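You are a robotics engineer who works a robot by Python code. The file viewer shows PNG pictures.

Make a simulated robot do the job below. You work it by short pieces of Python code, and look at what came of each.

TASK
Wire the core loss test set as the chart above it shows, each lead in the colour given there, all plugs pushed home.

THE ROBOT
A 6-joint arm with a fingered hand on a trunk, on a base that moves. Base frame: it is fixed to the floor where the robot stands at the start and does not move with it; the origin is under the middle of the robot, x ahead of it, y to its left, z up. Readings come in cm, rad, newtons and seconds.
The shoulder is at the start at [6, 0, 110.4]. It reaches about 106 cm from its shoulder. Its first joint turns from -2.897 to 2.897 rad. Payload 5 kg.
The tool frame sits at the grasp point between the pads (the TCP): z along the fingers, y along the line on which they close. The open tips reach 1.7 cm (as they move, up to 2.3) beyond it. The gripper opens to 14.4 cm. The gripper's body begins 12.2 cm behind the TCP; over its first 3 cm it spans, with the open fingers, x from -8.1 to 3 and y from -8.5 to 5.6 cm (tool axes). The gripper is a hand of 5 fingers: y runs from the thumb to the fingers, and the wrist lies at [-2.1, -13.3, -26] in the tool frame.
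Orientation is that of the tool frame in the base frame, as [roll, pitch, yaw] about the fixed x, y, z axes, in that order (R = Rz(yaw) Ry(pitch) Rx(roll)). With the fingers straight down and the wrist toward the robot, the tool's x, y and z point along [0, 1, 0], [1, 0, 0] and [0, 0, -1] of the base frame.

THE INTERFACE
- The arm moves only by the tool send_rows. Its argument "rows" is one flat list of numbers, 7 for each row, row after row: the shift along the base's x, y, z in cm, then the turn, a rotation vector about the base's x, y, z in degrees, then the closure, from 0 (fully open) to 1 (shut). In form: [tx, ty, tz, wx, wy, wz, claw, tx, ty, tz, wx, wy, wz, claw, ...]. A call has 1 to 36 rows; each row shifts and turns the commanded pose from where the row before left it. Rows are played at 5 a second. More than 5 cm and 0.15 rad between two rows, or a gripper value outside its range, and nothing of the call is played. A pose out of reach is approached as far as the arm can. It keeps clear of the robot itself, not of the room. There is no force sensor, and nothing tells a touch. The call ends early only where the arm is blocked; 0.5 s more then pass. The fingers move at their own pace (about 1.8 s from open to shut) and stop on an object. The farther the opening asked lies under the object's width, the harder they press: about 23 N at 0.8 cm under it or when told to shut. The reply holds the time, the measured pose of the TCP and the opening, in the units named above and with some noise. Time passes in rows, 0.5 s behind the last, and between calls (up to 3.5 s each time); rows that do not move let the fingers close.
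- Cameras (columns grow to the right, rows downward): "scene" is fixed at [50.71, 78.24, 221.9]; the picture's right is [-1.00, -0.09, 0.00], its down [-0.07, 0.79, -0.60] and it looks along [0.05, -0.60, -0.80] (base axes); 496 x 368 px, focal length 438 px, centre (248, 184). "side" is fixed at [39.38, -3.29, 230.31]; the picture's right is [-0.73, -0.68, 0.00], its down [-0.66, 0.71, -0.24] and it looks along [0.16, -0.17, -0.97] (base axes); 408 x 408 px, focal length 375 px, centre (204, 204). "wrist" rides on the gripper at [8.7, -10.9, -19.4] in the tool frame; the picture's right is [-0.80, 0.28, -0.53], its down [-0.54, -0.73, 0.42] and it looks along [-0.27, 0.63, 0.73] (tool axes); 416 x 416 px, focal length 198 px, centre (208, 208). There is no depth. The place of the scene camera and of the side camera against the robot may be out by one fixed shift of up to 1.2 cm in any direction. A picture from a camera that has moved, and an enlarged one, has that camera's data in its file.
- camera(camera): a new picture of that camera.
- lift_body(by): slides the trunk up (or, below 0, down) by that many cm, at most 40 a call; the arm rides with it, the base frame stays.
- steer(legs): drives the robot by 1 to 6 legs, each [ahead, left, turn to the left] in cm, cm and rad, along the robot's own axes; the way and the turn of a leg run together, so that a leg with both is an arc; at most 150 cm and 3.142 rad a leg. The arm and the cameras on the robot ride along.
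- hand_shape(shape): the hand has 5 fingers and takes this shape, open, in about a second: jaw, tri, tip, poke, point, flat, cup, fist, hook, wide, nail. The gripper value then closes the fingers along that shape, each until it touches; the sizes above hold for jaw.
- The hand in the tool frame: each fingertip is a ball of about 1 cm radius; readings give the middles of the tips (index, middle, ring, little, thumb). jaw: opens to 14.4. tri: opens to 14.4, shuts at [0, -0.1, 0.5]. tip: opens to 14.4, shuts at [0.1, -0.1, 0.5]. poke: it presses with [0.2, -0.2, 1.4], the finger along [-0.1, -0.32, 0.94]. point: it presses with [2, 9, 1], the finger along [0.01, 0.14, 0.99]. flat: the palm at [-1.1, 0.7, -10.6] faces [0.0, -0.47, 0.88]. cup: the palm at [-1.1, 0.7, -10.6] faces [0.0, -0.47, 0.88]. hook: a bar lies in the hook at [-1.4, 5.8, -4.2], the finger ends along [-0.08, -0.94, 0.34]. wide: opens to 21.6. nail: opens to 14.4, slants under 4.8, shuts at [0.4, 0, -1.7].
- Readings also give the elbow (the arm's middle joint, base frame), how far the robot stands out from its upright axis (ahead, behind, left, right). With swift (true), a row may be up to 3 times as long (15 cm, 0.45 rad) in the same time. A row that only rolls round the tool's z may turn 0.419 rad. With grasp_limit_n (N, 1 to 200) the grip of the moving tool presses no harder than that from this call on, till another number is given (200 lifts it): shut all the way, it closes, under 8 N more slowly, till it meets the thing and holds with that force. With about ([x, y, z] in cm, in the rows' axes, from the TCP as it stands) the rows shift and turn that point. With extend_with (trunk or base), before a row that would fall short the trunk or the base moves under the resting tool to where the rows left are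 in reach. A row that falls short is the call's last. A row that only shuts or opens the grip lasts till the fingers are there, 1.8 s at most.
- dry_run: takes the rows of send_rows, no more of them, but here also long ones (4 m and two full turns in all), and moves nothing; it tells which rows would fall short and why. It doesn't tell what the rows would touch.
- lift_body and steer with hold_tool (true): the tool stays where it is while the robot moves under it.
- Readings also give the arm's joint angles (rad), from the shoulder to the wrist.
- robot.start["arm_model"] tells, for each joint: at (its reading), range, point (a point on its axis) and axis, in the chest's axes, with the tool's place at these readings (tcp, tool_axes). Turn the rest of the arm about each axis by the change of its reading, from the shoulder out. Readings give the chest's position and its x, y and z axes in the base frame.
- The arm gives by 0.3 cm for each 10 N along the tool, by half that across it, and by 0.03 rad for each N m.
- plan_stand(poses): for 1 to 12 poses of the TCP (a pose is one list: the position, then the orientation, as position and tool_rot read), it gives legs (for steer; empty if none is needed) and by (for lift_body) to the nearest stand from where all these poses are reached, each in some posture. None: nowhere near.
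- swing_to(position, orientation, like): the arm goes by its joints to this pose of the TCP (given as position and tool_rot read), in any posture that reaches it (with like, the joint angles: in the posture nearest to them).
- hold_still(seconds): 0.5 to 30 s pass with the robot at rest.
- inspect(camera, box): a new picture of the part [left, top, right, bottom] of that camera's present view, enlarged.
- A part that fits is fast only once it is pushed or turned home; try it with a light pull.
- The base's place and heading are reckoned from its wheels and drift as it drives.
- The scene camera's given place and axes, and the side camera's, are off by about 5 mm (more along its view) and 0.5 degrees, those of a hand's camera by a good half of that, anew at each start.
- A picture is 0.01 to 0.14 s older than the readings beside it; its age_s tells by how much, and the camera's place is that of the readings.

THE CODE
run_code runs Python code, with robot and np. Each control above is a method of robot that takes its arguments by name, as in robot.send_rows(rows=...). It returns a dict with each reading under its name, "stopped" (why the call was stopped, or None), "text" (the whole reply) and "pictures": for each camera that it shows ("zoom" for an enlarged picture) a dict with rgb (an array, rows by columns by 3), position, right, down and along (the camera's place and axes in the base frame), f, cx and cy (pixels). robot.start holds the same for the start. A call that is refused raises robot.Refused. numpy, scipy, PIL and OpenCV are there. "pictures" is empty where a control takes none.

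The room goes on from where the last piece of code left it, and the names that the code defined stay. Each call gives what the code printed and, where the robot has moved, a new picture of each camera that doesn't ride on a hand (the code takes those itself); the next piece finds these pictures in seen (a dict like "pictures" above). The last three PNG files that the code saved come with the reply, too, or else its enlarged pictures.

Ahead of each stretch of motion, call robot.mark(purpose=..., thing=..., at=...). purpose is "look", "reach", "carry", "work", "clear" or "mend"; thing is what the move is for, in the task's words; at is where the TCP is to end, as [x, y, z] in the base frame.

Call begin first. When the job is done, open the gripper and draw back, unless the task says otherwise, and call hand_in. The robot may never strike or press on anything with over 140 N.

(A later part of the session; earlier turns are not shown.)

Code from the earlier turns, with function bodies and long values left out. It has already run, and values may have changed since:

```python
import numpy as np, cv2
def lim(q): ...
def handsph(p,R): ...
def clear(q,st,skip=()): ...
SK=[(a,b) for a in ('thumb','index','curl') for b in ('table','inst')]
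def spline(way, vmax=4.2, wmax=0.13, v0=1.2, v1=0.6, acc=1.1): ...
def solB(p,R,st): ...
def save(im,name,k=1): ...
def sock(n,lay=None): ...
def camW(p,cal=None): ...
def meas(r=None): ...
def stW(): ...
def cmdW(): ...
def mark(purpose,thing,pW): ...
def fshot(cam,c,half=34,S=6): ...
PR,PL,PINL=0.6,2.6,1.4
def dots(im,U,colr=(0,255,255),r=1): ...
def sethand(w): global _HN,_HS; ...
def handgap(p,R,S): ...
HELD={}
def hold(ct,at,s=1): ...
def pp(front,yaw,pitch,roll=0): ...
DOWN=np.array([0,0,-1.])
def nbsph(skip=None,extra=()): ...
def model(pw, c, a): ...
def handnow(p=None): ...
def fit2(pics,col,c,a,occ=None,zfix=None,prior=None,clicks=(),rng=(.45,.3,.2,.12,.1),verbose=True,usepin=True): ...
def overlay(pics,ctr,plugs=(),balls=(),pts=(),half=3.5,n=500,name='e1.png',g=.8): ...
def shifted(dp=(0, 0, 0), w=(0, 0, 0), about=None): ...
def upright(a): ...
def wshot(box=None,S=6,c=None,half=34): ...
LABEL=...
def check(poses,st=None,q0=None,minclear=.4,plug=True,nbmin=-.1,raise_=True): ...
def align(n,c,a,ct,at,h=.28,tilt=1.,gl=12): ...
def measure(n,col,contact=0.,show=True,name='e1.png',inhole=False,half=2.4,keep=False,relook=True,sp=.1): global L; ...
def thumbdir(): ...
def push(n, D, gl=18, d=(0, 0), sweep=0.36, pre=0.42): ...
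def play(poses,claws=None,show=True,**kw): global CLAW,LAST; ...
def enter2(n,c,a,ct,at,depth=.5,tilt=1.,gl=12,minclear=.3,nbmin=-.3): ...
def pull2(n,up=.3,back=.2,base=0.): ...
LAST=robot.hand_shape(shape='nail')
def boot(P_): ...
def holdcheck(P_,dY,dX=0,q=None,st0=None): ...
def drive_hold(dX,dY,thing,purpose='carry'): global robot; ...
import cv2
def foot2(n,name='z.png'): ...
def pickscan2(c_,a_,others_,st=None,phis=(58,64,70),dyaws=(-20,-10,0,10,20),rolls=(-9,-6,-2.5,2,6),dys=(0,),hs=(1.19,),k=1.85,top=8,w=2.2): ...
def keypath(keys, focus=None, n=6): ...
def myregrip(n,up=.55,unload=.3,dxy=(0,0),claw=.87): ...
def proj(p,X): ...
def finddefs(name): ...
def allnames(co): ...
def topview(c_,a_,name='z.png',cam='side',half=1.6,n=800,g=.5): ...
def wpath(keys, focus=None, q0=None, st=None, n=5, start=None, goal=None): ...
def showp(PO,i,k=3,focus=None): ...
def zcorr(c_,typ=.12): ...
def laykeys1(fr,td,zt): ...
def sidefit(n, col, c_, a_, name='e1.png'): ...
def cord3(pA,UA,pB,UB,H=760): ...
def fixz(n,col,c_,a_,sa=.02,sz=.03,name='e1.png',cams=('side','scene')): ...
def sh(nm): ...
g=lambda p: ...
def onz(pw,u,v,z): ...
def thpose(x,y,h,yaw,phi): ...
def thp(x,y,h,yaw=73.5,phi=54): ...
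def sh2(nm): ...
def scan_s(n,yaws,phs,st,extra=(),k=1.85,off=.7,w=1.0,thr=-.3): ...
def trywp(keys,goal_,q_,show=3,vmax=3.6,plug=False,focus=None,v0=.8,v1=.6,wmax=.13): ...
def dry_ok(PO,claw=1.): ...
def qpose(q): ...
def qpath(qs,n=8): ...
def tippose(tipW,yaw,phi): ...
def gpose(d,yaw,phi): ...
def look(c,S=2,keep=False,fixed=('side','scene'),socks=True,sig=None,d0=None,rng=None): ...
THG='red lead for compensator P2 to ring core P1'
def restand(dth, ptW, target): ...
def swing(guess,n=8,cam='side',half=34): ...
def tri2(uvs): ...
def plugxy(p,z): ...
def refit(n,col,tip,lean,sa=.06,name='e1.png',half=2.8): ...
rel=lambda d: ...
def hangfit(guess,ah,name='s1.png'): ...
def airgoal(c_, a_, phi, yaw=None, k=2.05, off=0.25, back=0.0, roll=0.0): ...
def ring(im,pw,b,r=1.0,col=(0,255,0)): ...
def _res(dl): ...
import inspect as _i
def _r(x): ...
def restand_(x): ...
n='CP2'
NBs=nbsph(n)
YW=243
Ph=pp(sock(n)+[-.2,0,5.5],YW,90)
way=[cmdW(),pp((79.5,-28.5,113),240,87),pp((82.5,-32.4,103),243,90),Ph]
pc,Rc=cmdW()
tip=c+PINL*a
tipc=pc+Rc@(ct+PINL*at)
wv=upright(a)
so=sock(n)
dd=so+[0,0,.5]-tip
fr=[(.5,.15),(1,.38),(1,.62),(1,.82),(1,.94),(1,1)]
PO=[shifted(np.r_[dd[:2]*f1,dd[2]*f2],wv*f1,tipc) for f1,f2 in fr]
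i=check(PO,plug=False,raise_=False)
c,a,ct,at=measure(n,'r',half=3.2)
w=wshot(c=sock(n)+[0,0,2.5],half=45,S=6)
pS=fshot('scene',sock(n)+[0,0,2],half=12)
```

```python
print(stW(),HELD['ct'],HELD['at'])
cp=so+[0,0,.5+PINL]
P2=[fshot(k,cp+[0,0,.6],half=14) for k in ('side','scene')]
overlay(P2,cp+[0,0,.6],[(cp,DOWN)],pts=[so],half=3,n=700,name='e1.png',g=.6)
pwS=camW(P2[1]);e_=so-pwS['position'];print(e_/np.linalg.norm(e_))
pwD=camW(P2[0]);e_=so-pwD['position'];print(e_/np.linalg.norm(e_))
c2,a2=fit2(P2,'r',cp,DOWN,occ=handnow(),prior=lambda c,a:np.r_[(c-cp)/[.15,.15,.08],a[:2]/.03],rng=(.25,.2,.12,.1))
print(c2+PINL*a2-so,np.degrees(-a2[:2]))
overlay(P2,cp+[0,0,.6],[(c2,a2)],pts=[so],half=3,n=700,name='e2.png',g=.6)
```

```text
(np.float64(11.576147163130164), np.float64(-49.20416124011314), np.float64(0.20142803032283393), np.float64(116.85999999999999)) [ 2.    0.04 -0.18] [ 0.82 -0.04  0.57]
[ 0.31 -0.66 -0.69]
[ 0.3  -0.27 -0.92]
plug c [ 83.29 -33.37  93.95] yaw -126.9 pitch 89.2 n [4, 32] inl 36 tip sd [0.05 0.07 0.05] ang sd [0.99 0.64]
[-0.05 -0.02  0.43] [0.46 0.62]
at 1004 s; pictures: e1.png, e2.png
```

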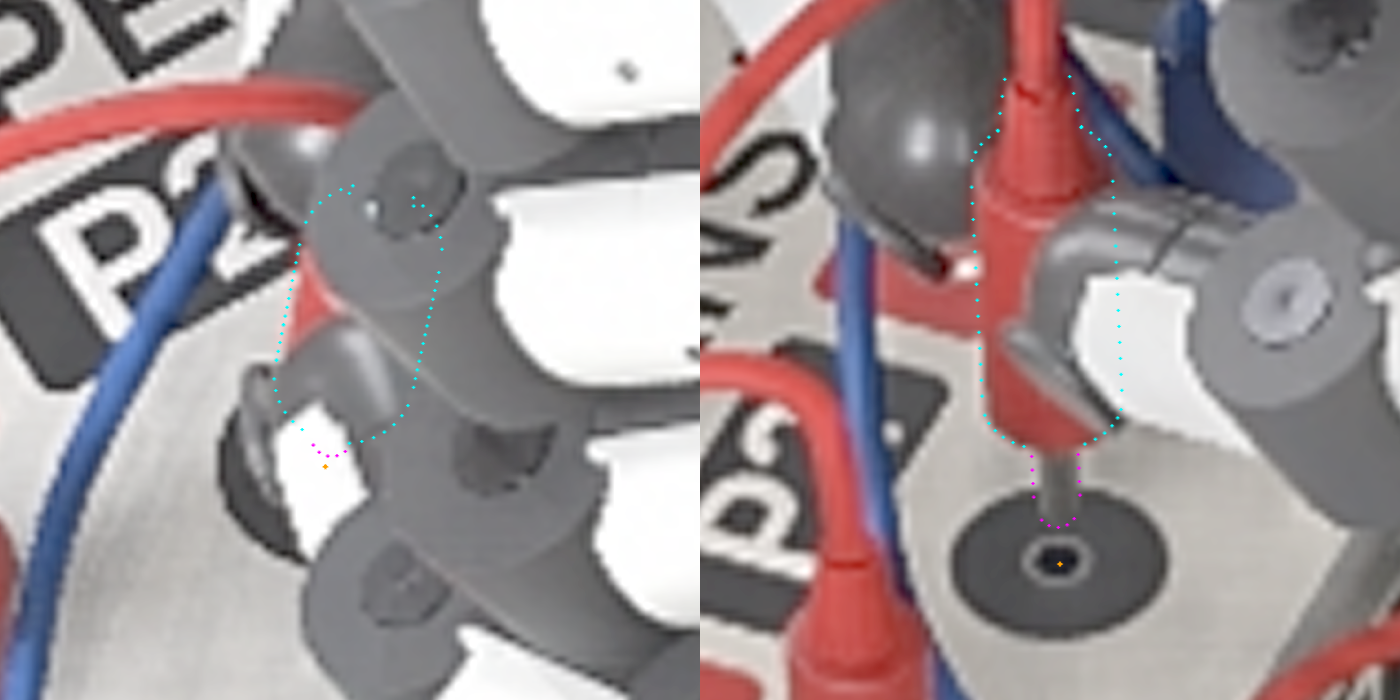

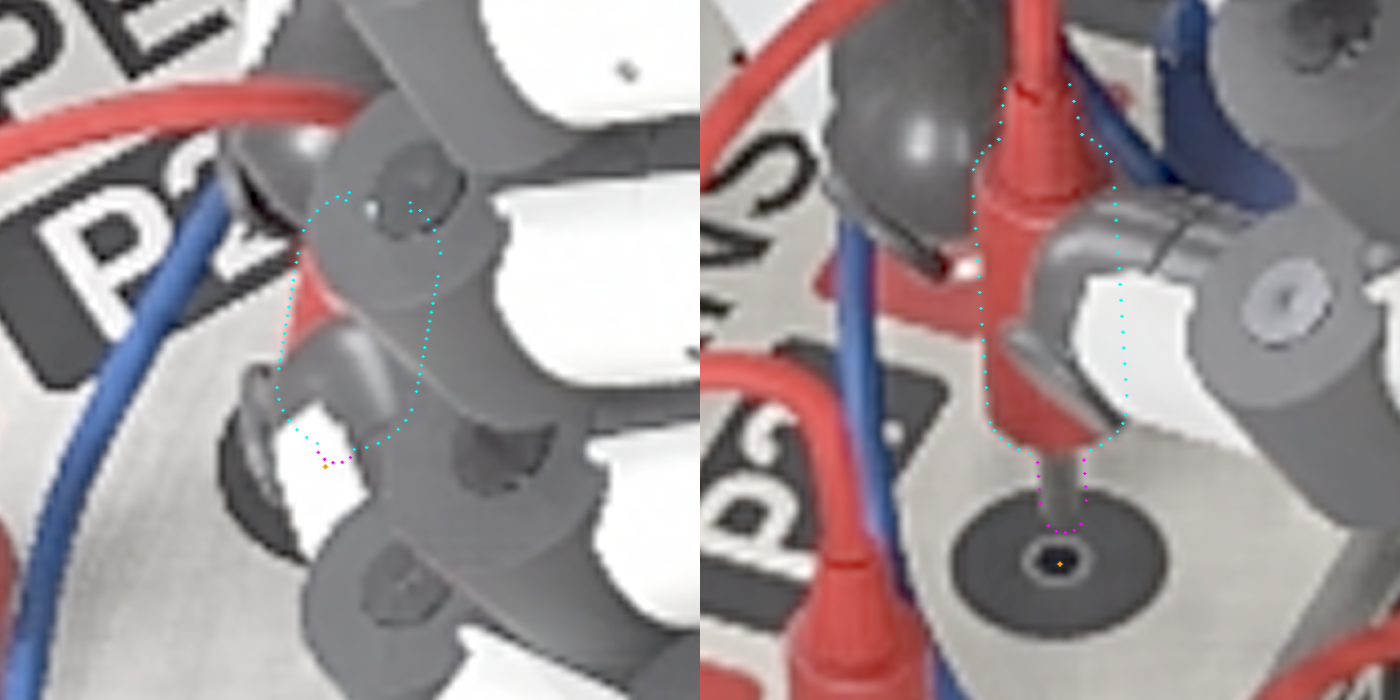

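```python
ct,at=HELD['ct'].copy(),HELD['at'].copy();e0=meas()[0]-cmdW()[0]
c2=c2+[-.015,.01,0]
enter2(n,c2,a2,ct,at,depth=.6,tilt=0,gl=12)
cp=so+[0,0,PINL-.6]
P2=[fshot(k,cp+[0,0,.6],half=14) for k in ('side','scene')]
c3,a3=fit2(P2,'r',cp,DOWN,occ=handnow(),usepin=False,prior=lambda c,a:np.r_[(c-cp)/[.1,.1,.3],a[:2]/.04],rng=(.45,.3,.2,.12,.1))
print(c3-so,np.degrees(-a3[:2]))
overlay(P2,cp+[0,0,.9],[(c3,a3)],pts=[so],half=3,n=700,name='e2.png',g=.6)
```

```text
n 4 lim 0.85 man 6.7 jump 0.01 clear 0.9 thumb-coil@1 seated 1.5 plug 9.0
t 1005.6 pinch [ 83.82 -33.01  95.3 ] err [0.48 0.66 0.16] [-0.58 -0.67 -0.06] w 0.58 tips [0.55, 1.13, -1.65] [0.24, -1.49, -1.97] q [ 0.31  1.12  0.99 -1.5  -2.    0.43] z 116.81
plug c [ 83.42 -33.36  93.42] yaw 34.6 pitch 87.2 n [2, 18] inl 20 tip sd [0.09 0.1  0.09] ang sd [2.03 1.22]
[0.09 0.01 1.31] [-2.33 -1.6 ]
at 1006 s; pictures: scene, side, e2.png
```

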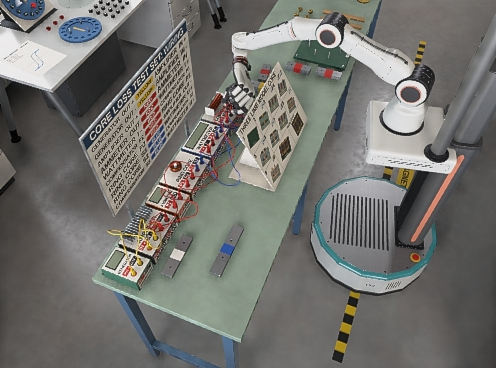

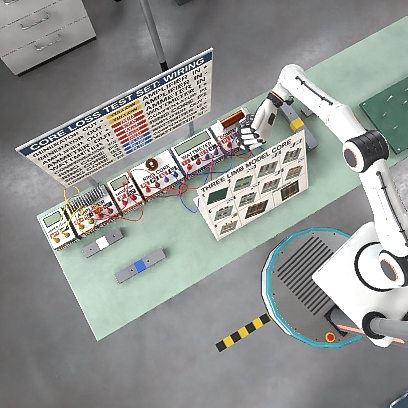

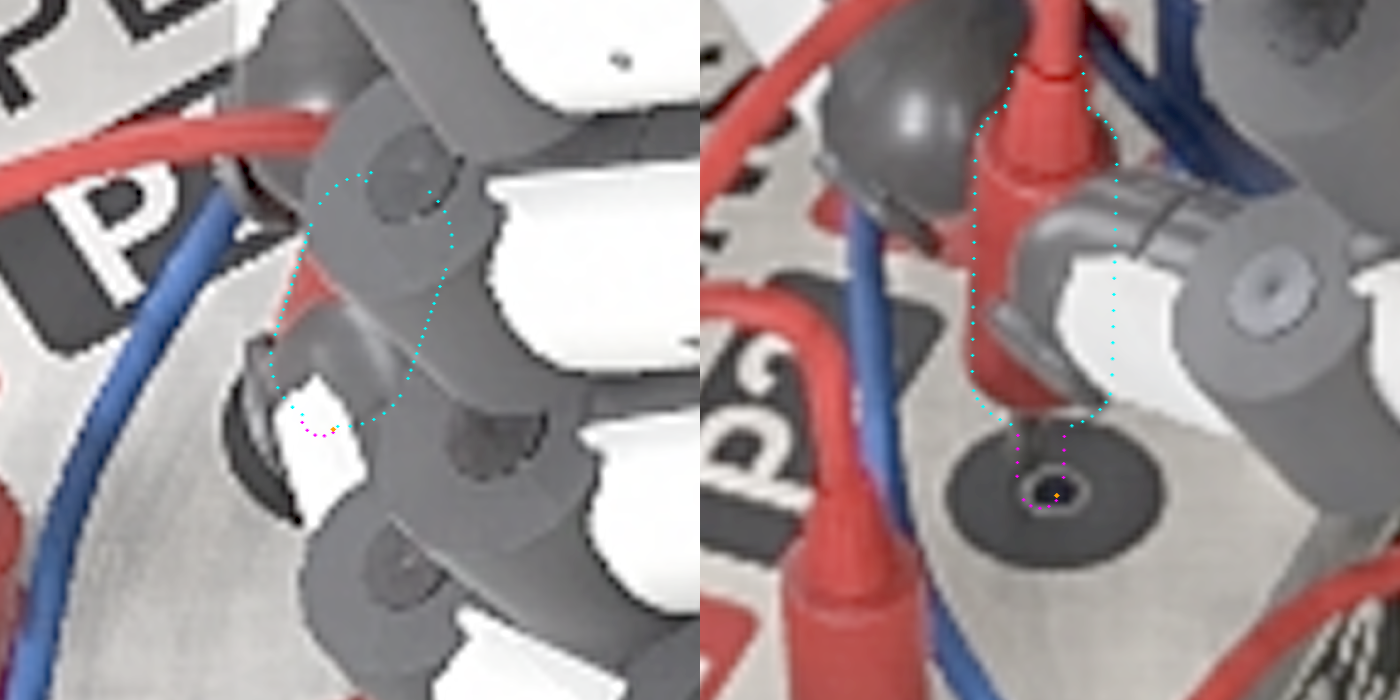

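```python
sh('look');sh('sidefit');sh('fixz');sh('refit')
W1=wshot(c=sock(n)+[0,0,2.5],half=50,S=6);PA=P2
pw=camW(W1);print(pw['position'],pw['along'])
im=(255*(W1['rgb']/255.)**.6).astype(np.uint8);im=cv2.resize(im,None,fx=2,fy=2,interpolation=cv2.INTER_CUBIC)
for nn in ('CS1','CS2','CP1'):
    X,N,K=model(pw,sock(nn),DOWN);dots(im,proj(pw,X[K!='pin'])*2+.5)
an=np.linspace(0,6.283,60)[:,None]
for nn in ('CS1','CS2','CP1','CP2'):dots(im,proj(pw,sock(nn)+.93*(np.cos(an)*[1,0,0]+np.sin(an)*[0,1,0]))*2+.5,(0,255,0))
save(im,'e1.png')
```

```text
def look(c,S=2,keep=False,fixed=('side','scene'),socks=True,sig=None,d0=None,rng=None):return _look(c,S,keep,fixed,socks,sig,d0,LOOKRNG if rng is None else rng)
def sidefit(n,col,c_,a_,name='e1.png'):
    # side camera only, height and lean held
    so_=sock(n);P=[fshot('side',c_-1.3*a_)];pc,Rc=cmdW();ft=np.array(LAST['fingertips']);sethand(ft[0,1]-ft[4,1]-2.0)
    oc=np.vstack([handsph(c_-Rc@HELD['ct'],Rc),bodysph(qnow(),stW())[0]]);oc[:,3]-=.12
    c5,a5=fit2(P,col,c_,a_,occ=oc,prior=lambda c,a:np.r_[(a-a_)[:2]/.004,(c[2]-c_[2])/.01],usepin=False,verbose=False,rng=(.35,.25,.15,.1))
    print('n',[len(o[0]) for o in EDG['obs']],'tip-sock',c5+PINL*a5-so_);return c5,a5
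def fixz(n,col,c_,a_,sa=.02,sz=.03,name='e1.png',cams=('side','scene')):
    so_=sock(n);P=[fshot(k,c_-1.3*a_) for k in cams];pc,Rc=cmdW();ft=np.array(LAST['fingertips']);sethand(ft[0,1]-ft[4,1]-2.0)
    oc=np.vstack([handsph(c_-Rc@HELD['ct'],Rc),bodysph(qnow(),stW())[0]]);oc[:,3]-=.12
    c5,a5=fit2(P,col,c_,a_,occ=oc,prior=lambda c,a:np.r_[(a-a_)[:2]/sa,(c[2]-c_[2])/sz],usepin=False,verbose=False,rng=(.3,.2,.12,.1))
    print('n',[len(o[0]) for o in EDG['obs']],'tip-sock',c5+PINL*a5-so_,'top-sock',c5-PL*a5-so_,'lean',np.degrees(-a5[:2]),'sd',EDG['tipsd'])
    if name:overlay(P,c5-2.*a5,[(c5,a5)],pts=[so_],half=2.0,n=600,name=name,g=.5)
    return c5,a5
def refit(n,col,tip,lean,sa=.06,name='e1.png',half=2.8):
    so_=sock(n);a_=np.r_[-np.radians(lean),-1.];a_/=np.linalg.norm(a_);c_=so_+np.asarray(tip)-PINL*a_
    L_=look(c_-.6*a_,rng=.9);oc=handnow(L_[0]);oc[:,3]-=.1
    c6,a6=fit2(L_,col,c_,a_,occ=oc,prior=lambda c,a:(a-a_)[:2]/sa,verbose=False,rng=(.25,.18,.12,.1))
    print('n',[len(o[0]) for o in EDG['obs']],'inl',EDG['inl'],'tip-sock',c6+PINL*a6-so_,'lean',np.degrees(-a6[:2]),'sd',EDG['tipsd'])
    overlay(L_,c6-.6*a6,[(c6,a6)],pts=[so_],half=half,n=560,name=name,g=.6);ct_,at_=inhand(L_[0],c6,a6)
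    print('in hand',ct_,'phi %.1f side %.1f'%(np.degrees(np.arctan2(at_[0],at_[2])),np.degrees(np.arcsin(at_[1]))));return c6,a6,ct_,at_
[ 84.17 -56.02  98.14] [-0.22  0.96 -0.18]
at 1006 s; pictures: e1.png
```

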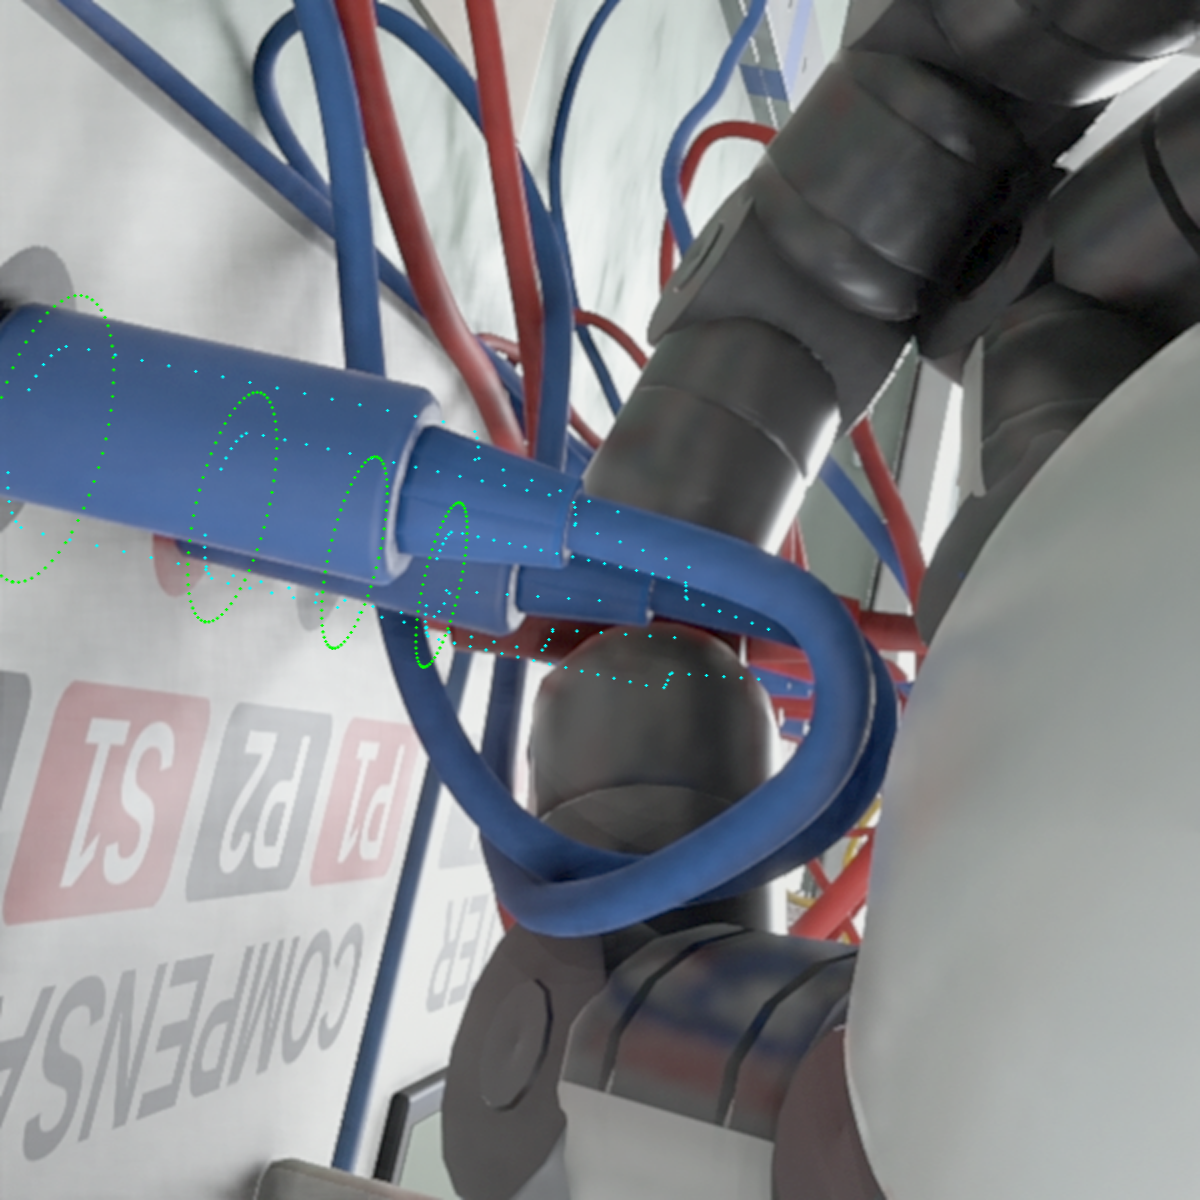

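```python
mark('mend','plug into '+LABEL[n],cmdW()[0]+[0,0,.8])
play([shifted([0,0,.4]),shifted([0,0,.8])],1.,grasp_limit_n=12)
PB=[fshot(k,so+[0,0,2.3],half=14) for k in ('side','scene')]
W2=wshot(c=sock(n)+[0,0,2.5],half=50,S=6)
A_=overlay([PA[1],PB[1]],so+[0,0,2.2],[],pts=[so],half=3,n=800,name='e1.png',g=.6)
overlay([PA[0],PB[0]],so+[0,0,2.2],[],pts=[so],half=3,n=600,name='e2.png',g=.6);
```

```text
t 1006.6 pinch [ 83.8  -33.02  95.72] err [ 0.46  0.65 -0.23] [-0.8  -0.24  0.03] w 0.45 tips [0.52, 1.06, -1.57] [0.25, -1.53, -1.92] q [ 0.31  1.11  0.99 -1.5  -2.    0.45] z 116.77
at 1007 s; pictures: scene, side, e1.png, e2.png
```

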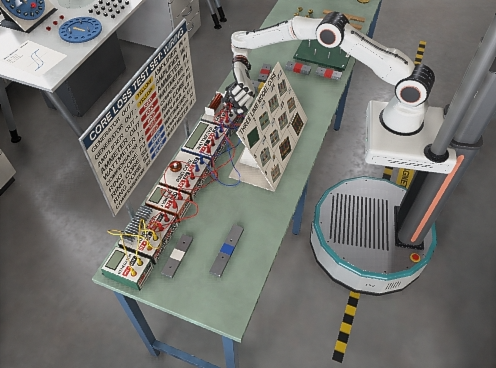

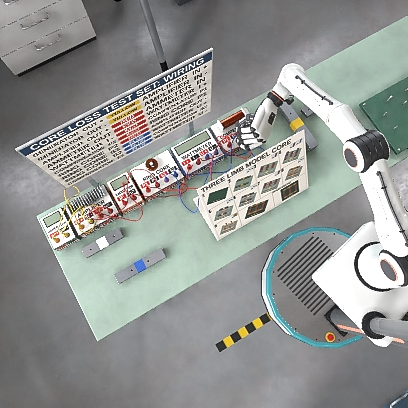

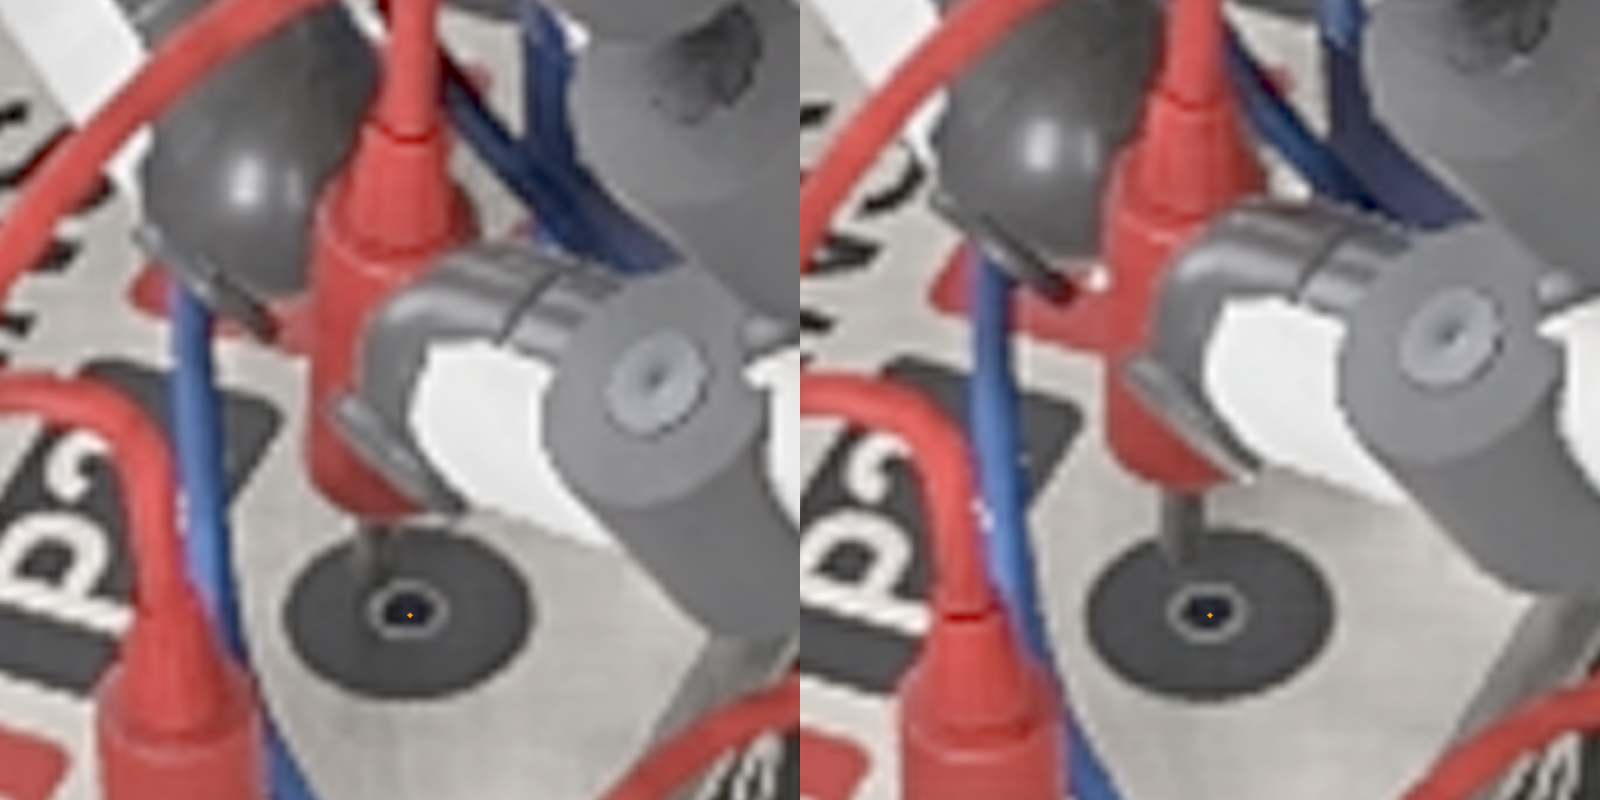

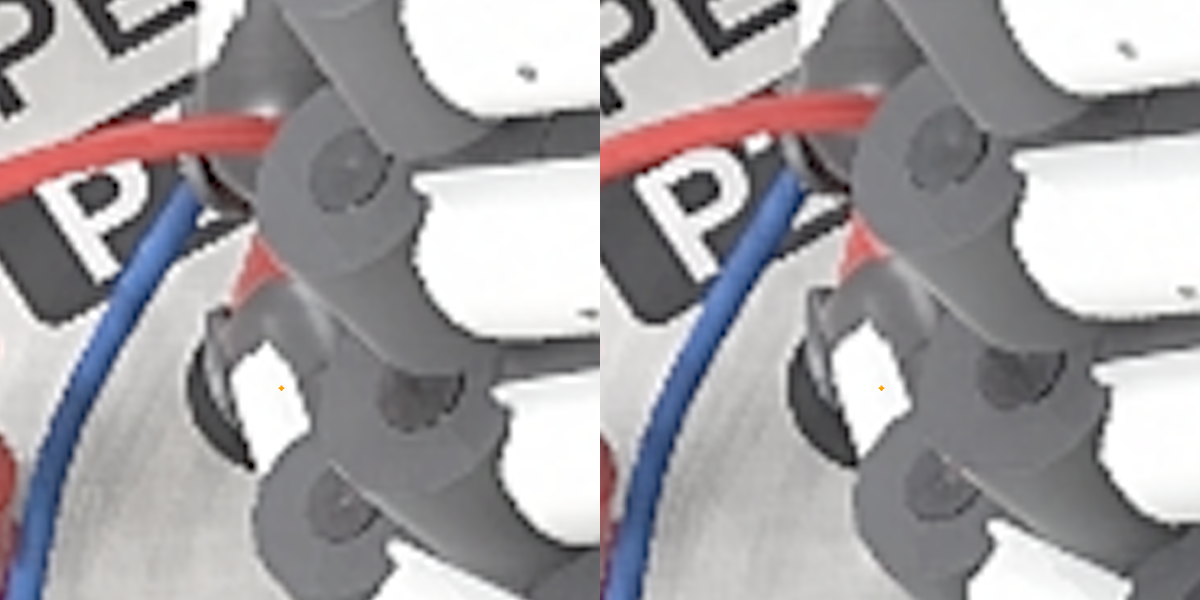

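```python
def sfit(P,ztip,lean0,tip0,name):
    a_=np.r_[-np.radians(lean0),-1.];a_/=np.linalg.norm(a_);c_=so+np.r_[tip0,ztip]-PINL*a_
    pc,Rc=cmdW();ft=np.array(LAST['fingertips']);sethand(ft[0,1]-ft[4,1]-2.0)
    oc=handsph(c_-Rc@HELD['ct'],Rc);oc[:,3]-=.05
    c_,a_2=fit2(P,'r',c_,a_,occ=oc,prior=lambda c,a:np.r_[((c+PINL*a)[2]-so[2]-ztip)/.02,(a-a_)[:2]/.04],rng=(.25,.2,.12,.1))
    print('tip',c_+PINL*a_2-so,'lean',np.degrees(-a_2[:2]))
    return c_,a_2,overlay(P[1:],so+[0,0,2.2],[(c_,a_2)],pts=[so],half=3,n=800,name=None,g=.6)
cA,aA,i1=sfit(PA,0,(-4,1.),(.3,-.2),None)
cB,aB,i2=sfit(PB,.29,(-3,1.),(.27,-.2),None)
save(np.hstack([i1,i2]),'e1.png')
```

```text
plug c [ 83.53 -33.48  93.51] yaw -21.0 pitch 84.1 n [7, 36] inl 43 tip sd [0.03 0.05 0.02] ang sd [1.07 0.56]
tip [ 0.33 -0.16 -0.  ] lean [-5.5   2.11]
plug c [ 83.51 -33.46  93.81] yaw -19.8 pitch 86.4 n [5, 38] inl 42 tip sd [0.04 0.06 0.02] ang sd [1.22 0.63]
tip [ 0.26 -0.13  0.29] lean [-3.37  1.21]
at 1007 s; pictures: e1.png
```

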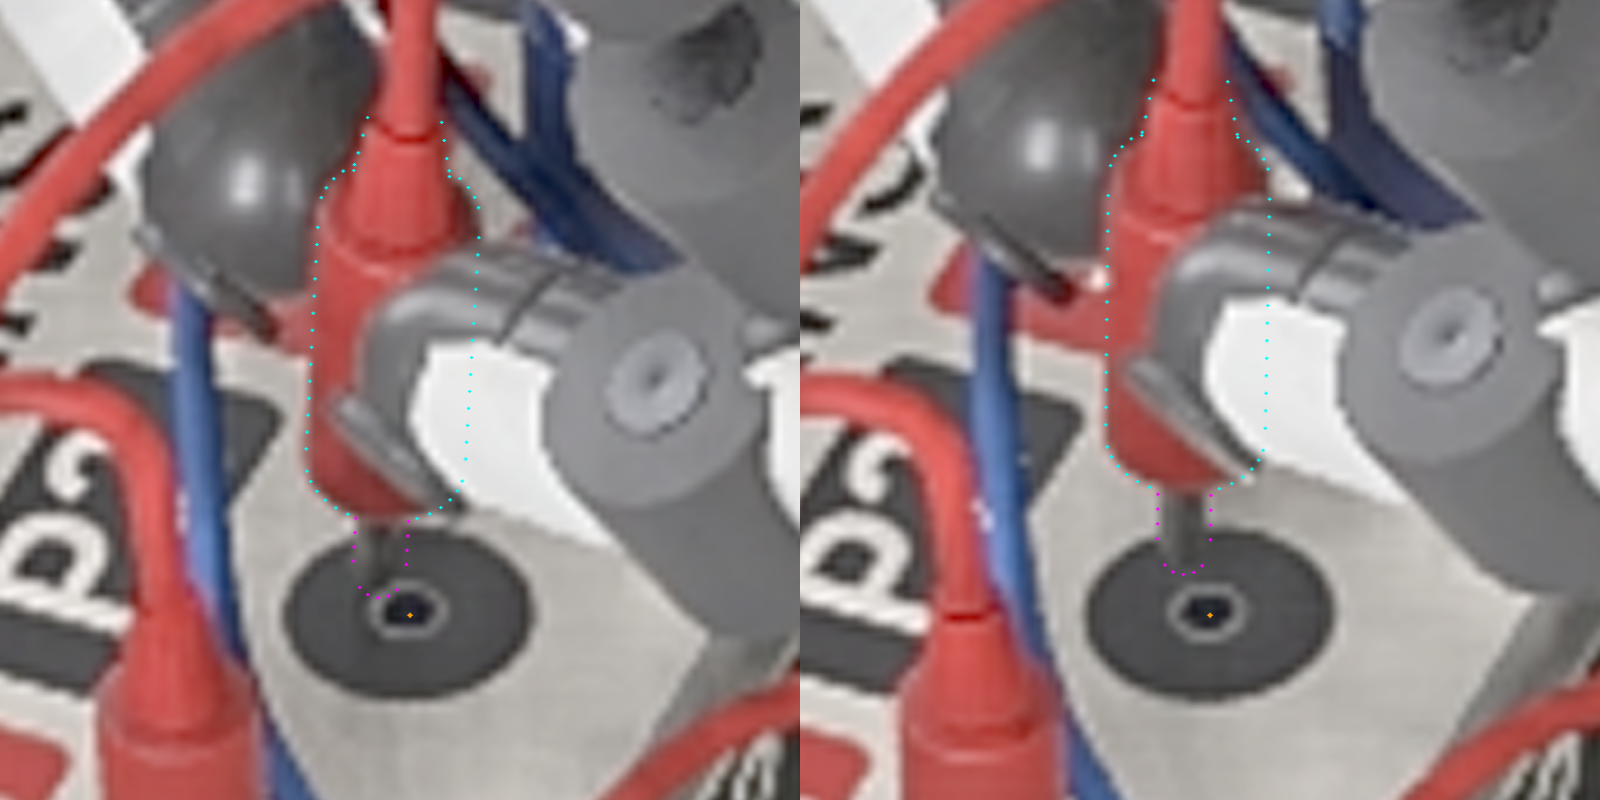

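```python
hole=so+[.03,-.025,0]
pc,Rc=cmdW();tipB=cB+PINL*aB
ctB=HELD['ct'].copy();atB=Rc.T@aB;tipc=pc+Rc@(ctB+PINL*atB);hold(ctB,atB)
dd=np.r_[(hole-tipB)[:2],-.04];wv=upright(aB)*.8
PO=[shifted(dd*f,wv*f,tipc) for f in (.5,1)];sethand(.5);check(PO,plug=False,raise_=False)
mark('mend','plug into '+LABEL[n],PO[-1][0]);play(PO,1.,grasp_limit_n=12)
PC=[fshot(k,so+[0,0,2.3],half=14) for k in ('side','scene')]
cC,aC,i2=sfit(PC,.25,(-.7,.3),(.03,-.02),None);save(i2,'e1.png')
```

```text
n 2 lim 0.79 man 6.3 jump 0.04 clear 1.1 thumb-coil@0 seated 1.6 plug 9.0
t 1007.8 pinch [ 83.75 -32.96  95.77] err [ 0.47  0.66 -0.14] [-0.88 -0.58 -0.  ] w 0.45 tips [0.52, 1.06, -1.57] [0.25, -1.53, -1.92] q [ 0.31  1.14  0.95 -1.46 -2.06  0.52] z 116.78
plug c [ 83.29 -33.4   93.76] yaw -47.0 pitch 87.9 n [7, 37] inl 44 tip sd [0.04 0.05 0.02] ang sd [1.02 0.63]
tip [-0.   -0.07  0.25] lean [-1.41  1.52]
at 1008 s; pictures: scene, side, e1.png
```

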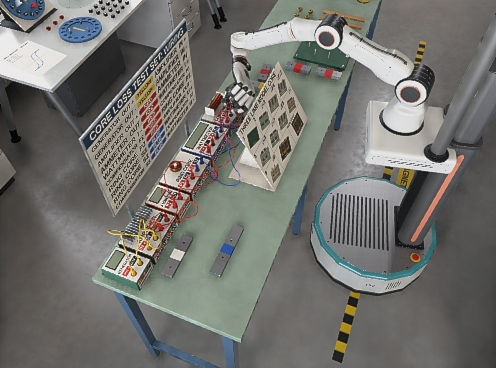

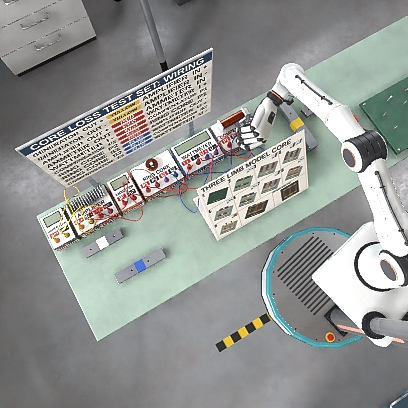

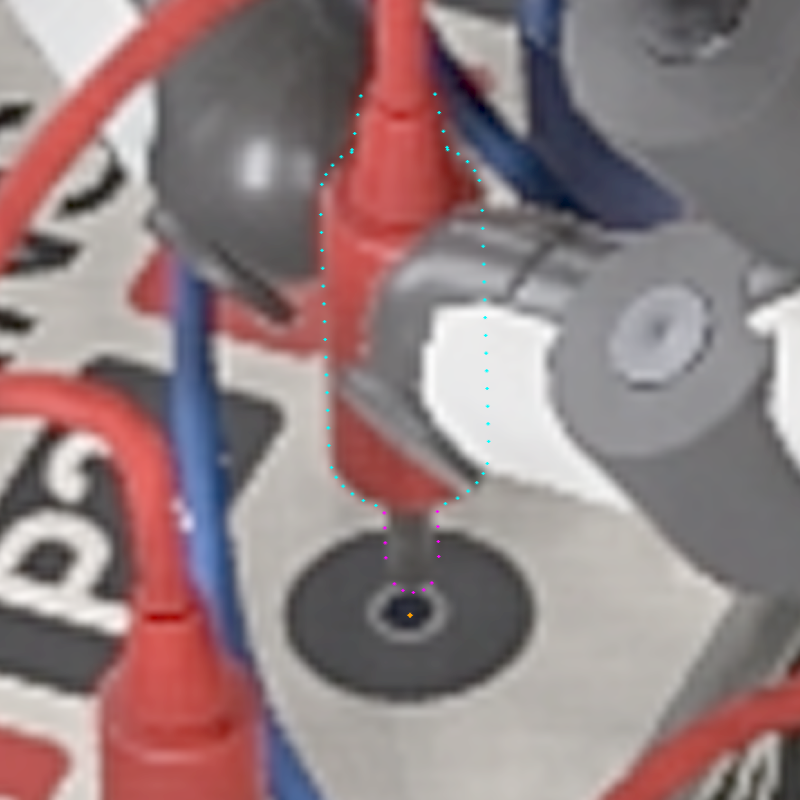

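```python
dxy=np.array([.03,.025,0])
PO=[shifted(dxy+[0,0,z]) for z in (-.1,-.3,-.55,-.8)]
mark('work','plug into '+LABEL[n],PO[-1][0]);play(PO,1.,grasp_limit_n=12)
PD=[fshot(k,so+[0,0,2.3],half=14) for k in ('side','scene')]
overlay([PC[1],PD[1]],so+[0,0,2.2],[],pts=[so],half=3,n=800,name='e1.png',g=.6);
```

```text
t 1008.9 pinch [ 83.77 -32.9   95.04] err [ 0.46  0.7  -0.07] [-0.74 -0.47  0.  ] w 0.45 tips [0.51, 1.07, -1.6] [0.25, -1.53, -1.92] q [ 0.31  1.16  0.94 -1.46 -2.06  0.52] z 116.78
at 1009 s; pictures: scene, side, e1.png
```

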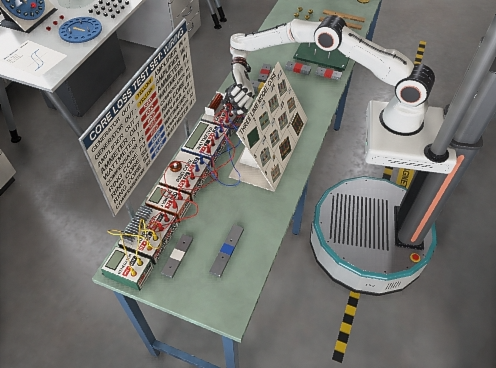

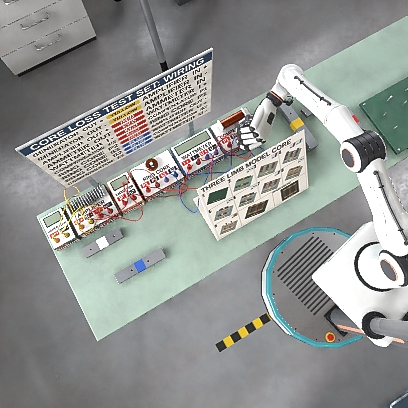

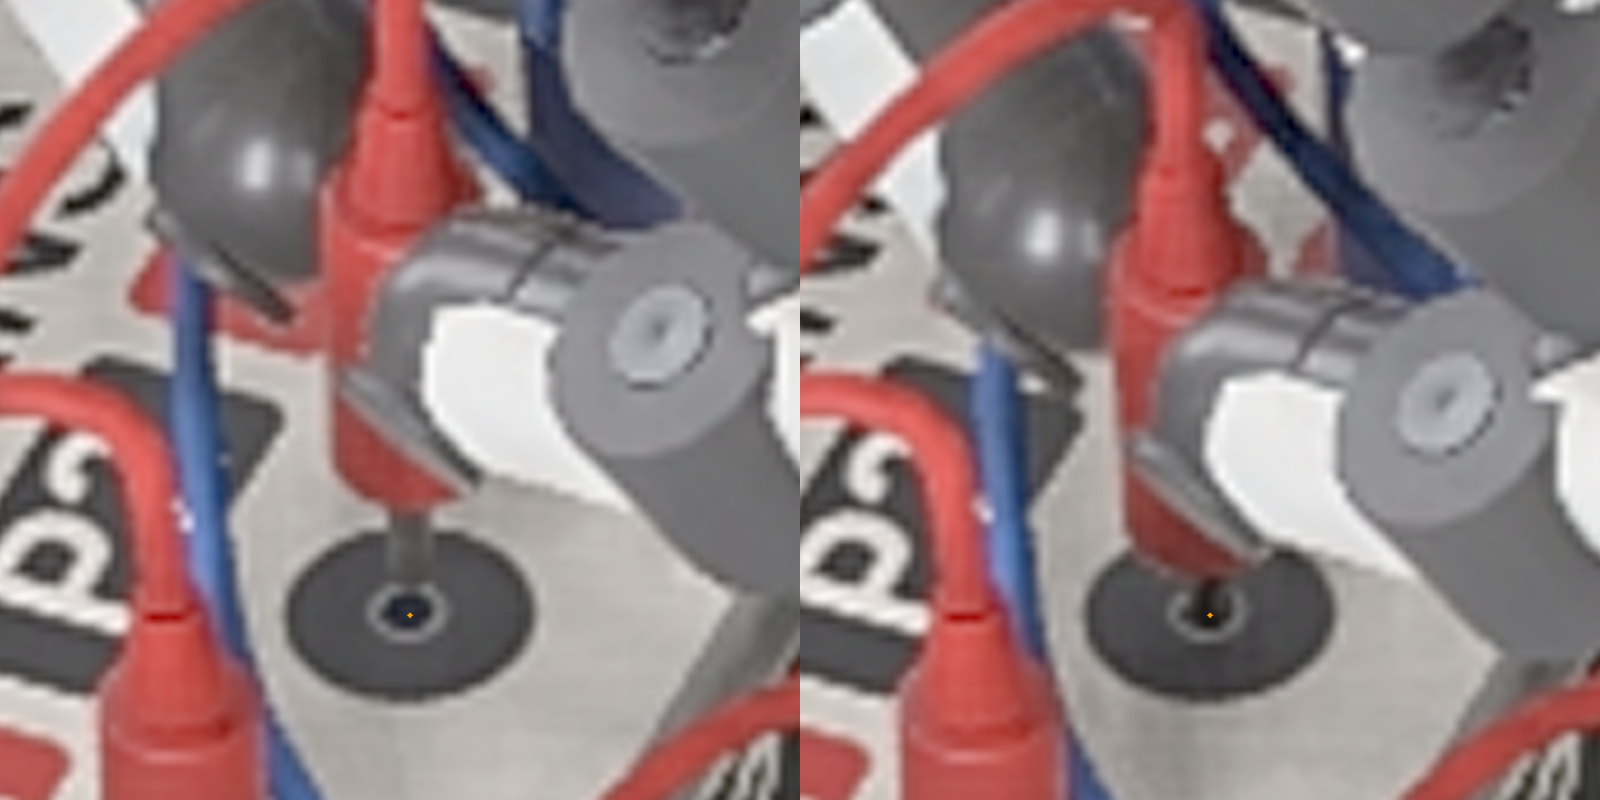

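```python
def hfit(P,gap0,lean0=(1,0)):
    a_=np.r_[-np.radians(lean0),-1.];a_/=np.linalg.norm(a_);c_=hole-gap0*a_
    pc,Rc=cmdW();ft=np.array(LAST['fingertips']);sethand(ft[0,1]-ft[4,1]-2.0)
    oc=handsph(c_-Rc@HELD['ct'],Rc);oc[:,3]-=.05
    c_,a_2=fit2(P,'r',c_,a_,occ=oc,usepin=False,prior=lambda c,a:np.r_[(c+a*(c[2]-so[2])-hole)[:2]/.03,(a-a_)[:2]/.04],rng=(.3,.2,.12,.1))
    print('gap %.2f'%(c_[2]-so[2]),'lean',np.degrees(-a_2[:2]))
    return c_,a_2,overlay(P[1:],so+[0,0,2.2],[(c_,a_2)],pts=[so],half=3,n=800,name=None,g=.6)
cD,aD,i1=hfit(PD,.9);save(i1,'e1.png');print(thumbdir())
try: sh2('push')
except Exception as e: print(e)
import dis;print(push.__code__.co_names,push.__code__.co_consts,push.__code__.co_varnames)
```

```text
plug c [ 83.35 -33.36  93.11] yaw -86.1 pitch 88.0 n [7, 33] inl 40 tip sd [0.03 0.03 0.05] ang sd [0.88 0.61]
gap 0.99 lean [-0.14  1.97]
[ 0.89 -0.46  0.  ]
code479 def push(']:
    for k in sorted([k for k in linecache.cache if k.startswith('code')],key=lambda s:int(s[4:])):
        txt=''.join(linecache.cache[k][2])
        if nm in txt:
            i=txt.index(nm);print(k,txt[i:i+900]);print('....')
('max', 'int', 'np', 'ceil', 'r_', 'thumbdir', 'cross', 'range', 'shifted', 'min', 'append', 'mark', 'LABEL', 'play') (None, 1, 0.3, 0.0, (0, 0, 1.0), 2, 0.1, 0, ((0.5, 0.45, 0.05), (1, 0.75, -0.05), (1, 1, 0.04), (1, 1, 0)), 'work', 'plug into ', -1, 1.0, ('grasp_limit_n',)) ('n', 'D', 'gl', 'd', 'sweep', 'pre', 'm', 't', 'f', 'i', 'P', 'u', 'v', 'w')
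at 1009 s; pictures: e1.png
```

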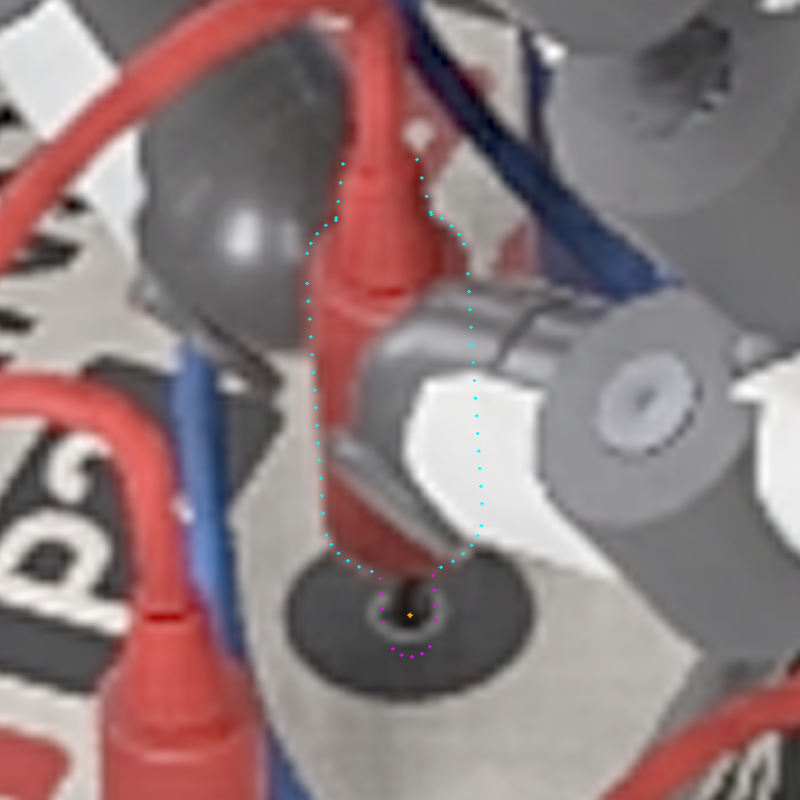

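```python
push(n,1.15,gl=19,d=(0,-.06),sweep=.25,pre=.45)
PE=[fshot(k,so+[0,0,2.3],half=14) for k in ('side','scene')]
cE,aE,i1=hfit(PE,.1,(0,0))
i2=overlay(PE[1:],so+[0,0,2.2],[(hole,DOWN)],pts=[so],half=3,n=800,name=None,g=.6);save(np.hstack([i1,i2]),'e1.png')
```

```text
t 1010.6 pinch [ 83.92 -33.08  93.9 ] err [0.39 0.69 0.38] [-1.11 -0.19  0.05] w 0.44 tips [0.51, 1.07, -1.6] [0.19, -1.24, -1.87] q [ 0.31  1.19  0.91 -1.46 -2.06  0.52] z 116.86
plug c [ 83.35 -33.4   92.15] yaw -124.3 pitch 88.7 n [5, 29] inl 33 tip sd [0.04 0.04 0.04] ang sd [1.14 0.77]
gap 0.03 lean [0.75 1.1 ]
at 1011 s; pictures: scene, side, e1.png
```

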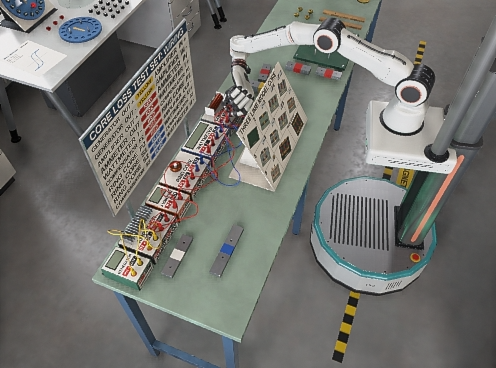

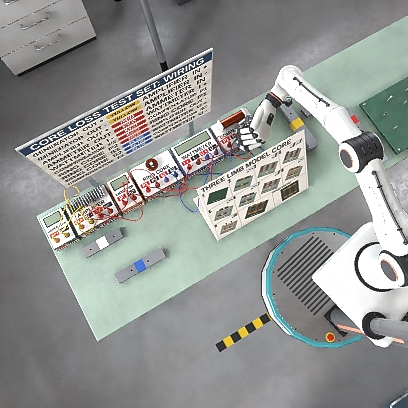

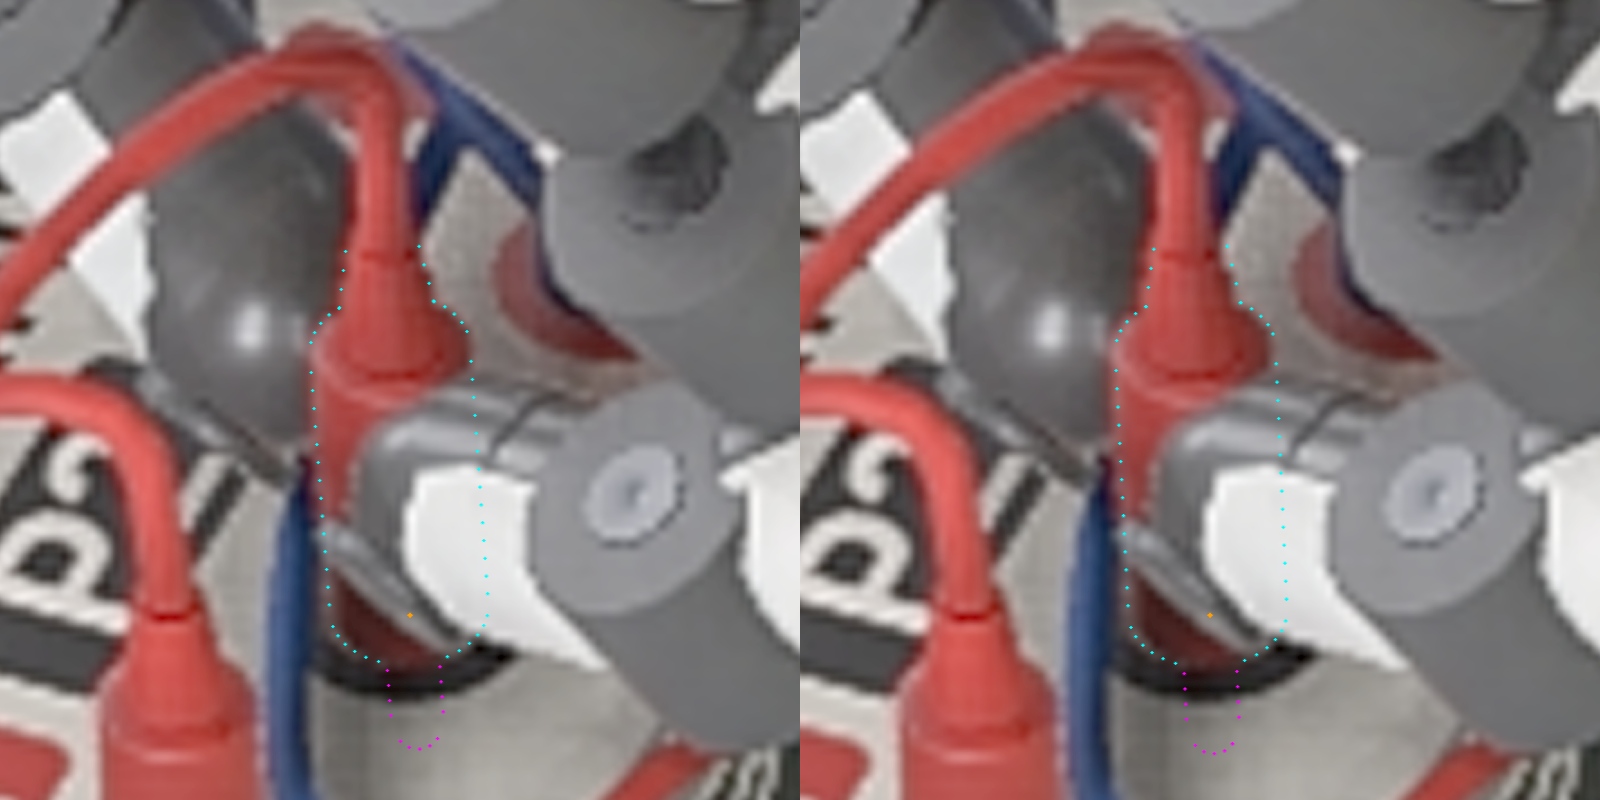

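```python
pull2(n,base=-.14)
PF=[fshot(k,so+[0,0,2.3],half=14) for k in ('side','scene')]
cF,aF,i1=hfit(PF,.05,(0,0))
i2=overlay(PF[1:],so+[0,0,2.2],[(hole,DOWN)],pts=[so],half=3,n=800,name=None,g=.6);save(np.hstack([i1,i2]),'e1.png')
```

```text
t 1011.7 pinch [ 83.84 -33.08  94.01] err [ 0.48  0.6  -0.32] [-0.83 -0.29  0.09] w 0.3 tips [0.56, 1.1, -1.52] [0.31, -1.53, -1.73] q [ 0.31  1.17  0.93 -1.46 -2.06  0.51] z 116.78
plug c [ 83.35 -33.39  92.11] yaw -96.3 pitch 87.3 n [7, 31] inl 38 tip sd [0.03 0.04 0.04] ang sd [1.03 0.72]
gap -0.01 lean [0.3 2.7]
at 1012 s; pictures: scene, side, e1.png
```

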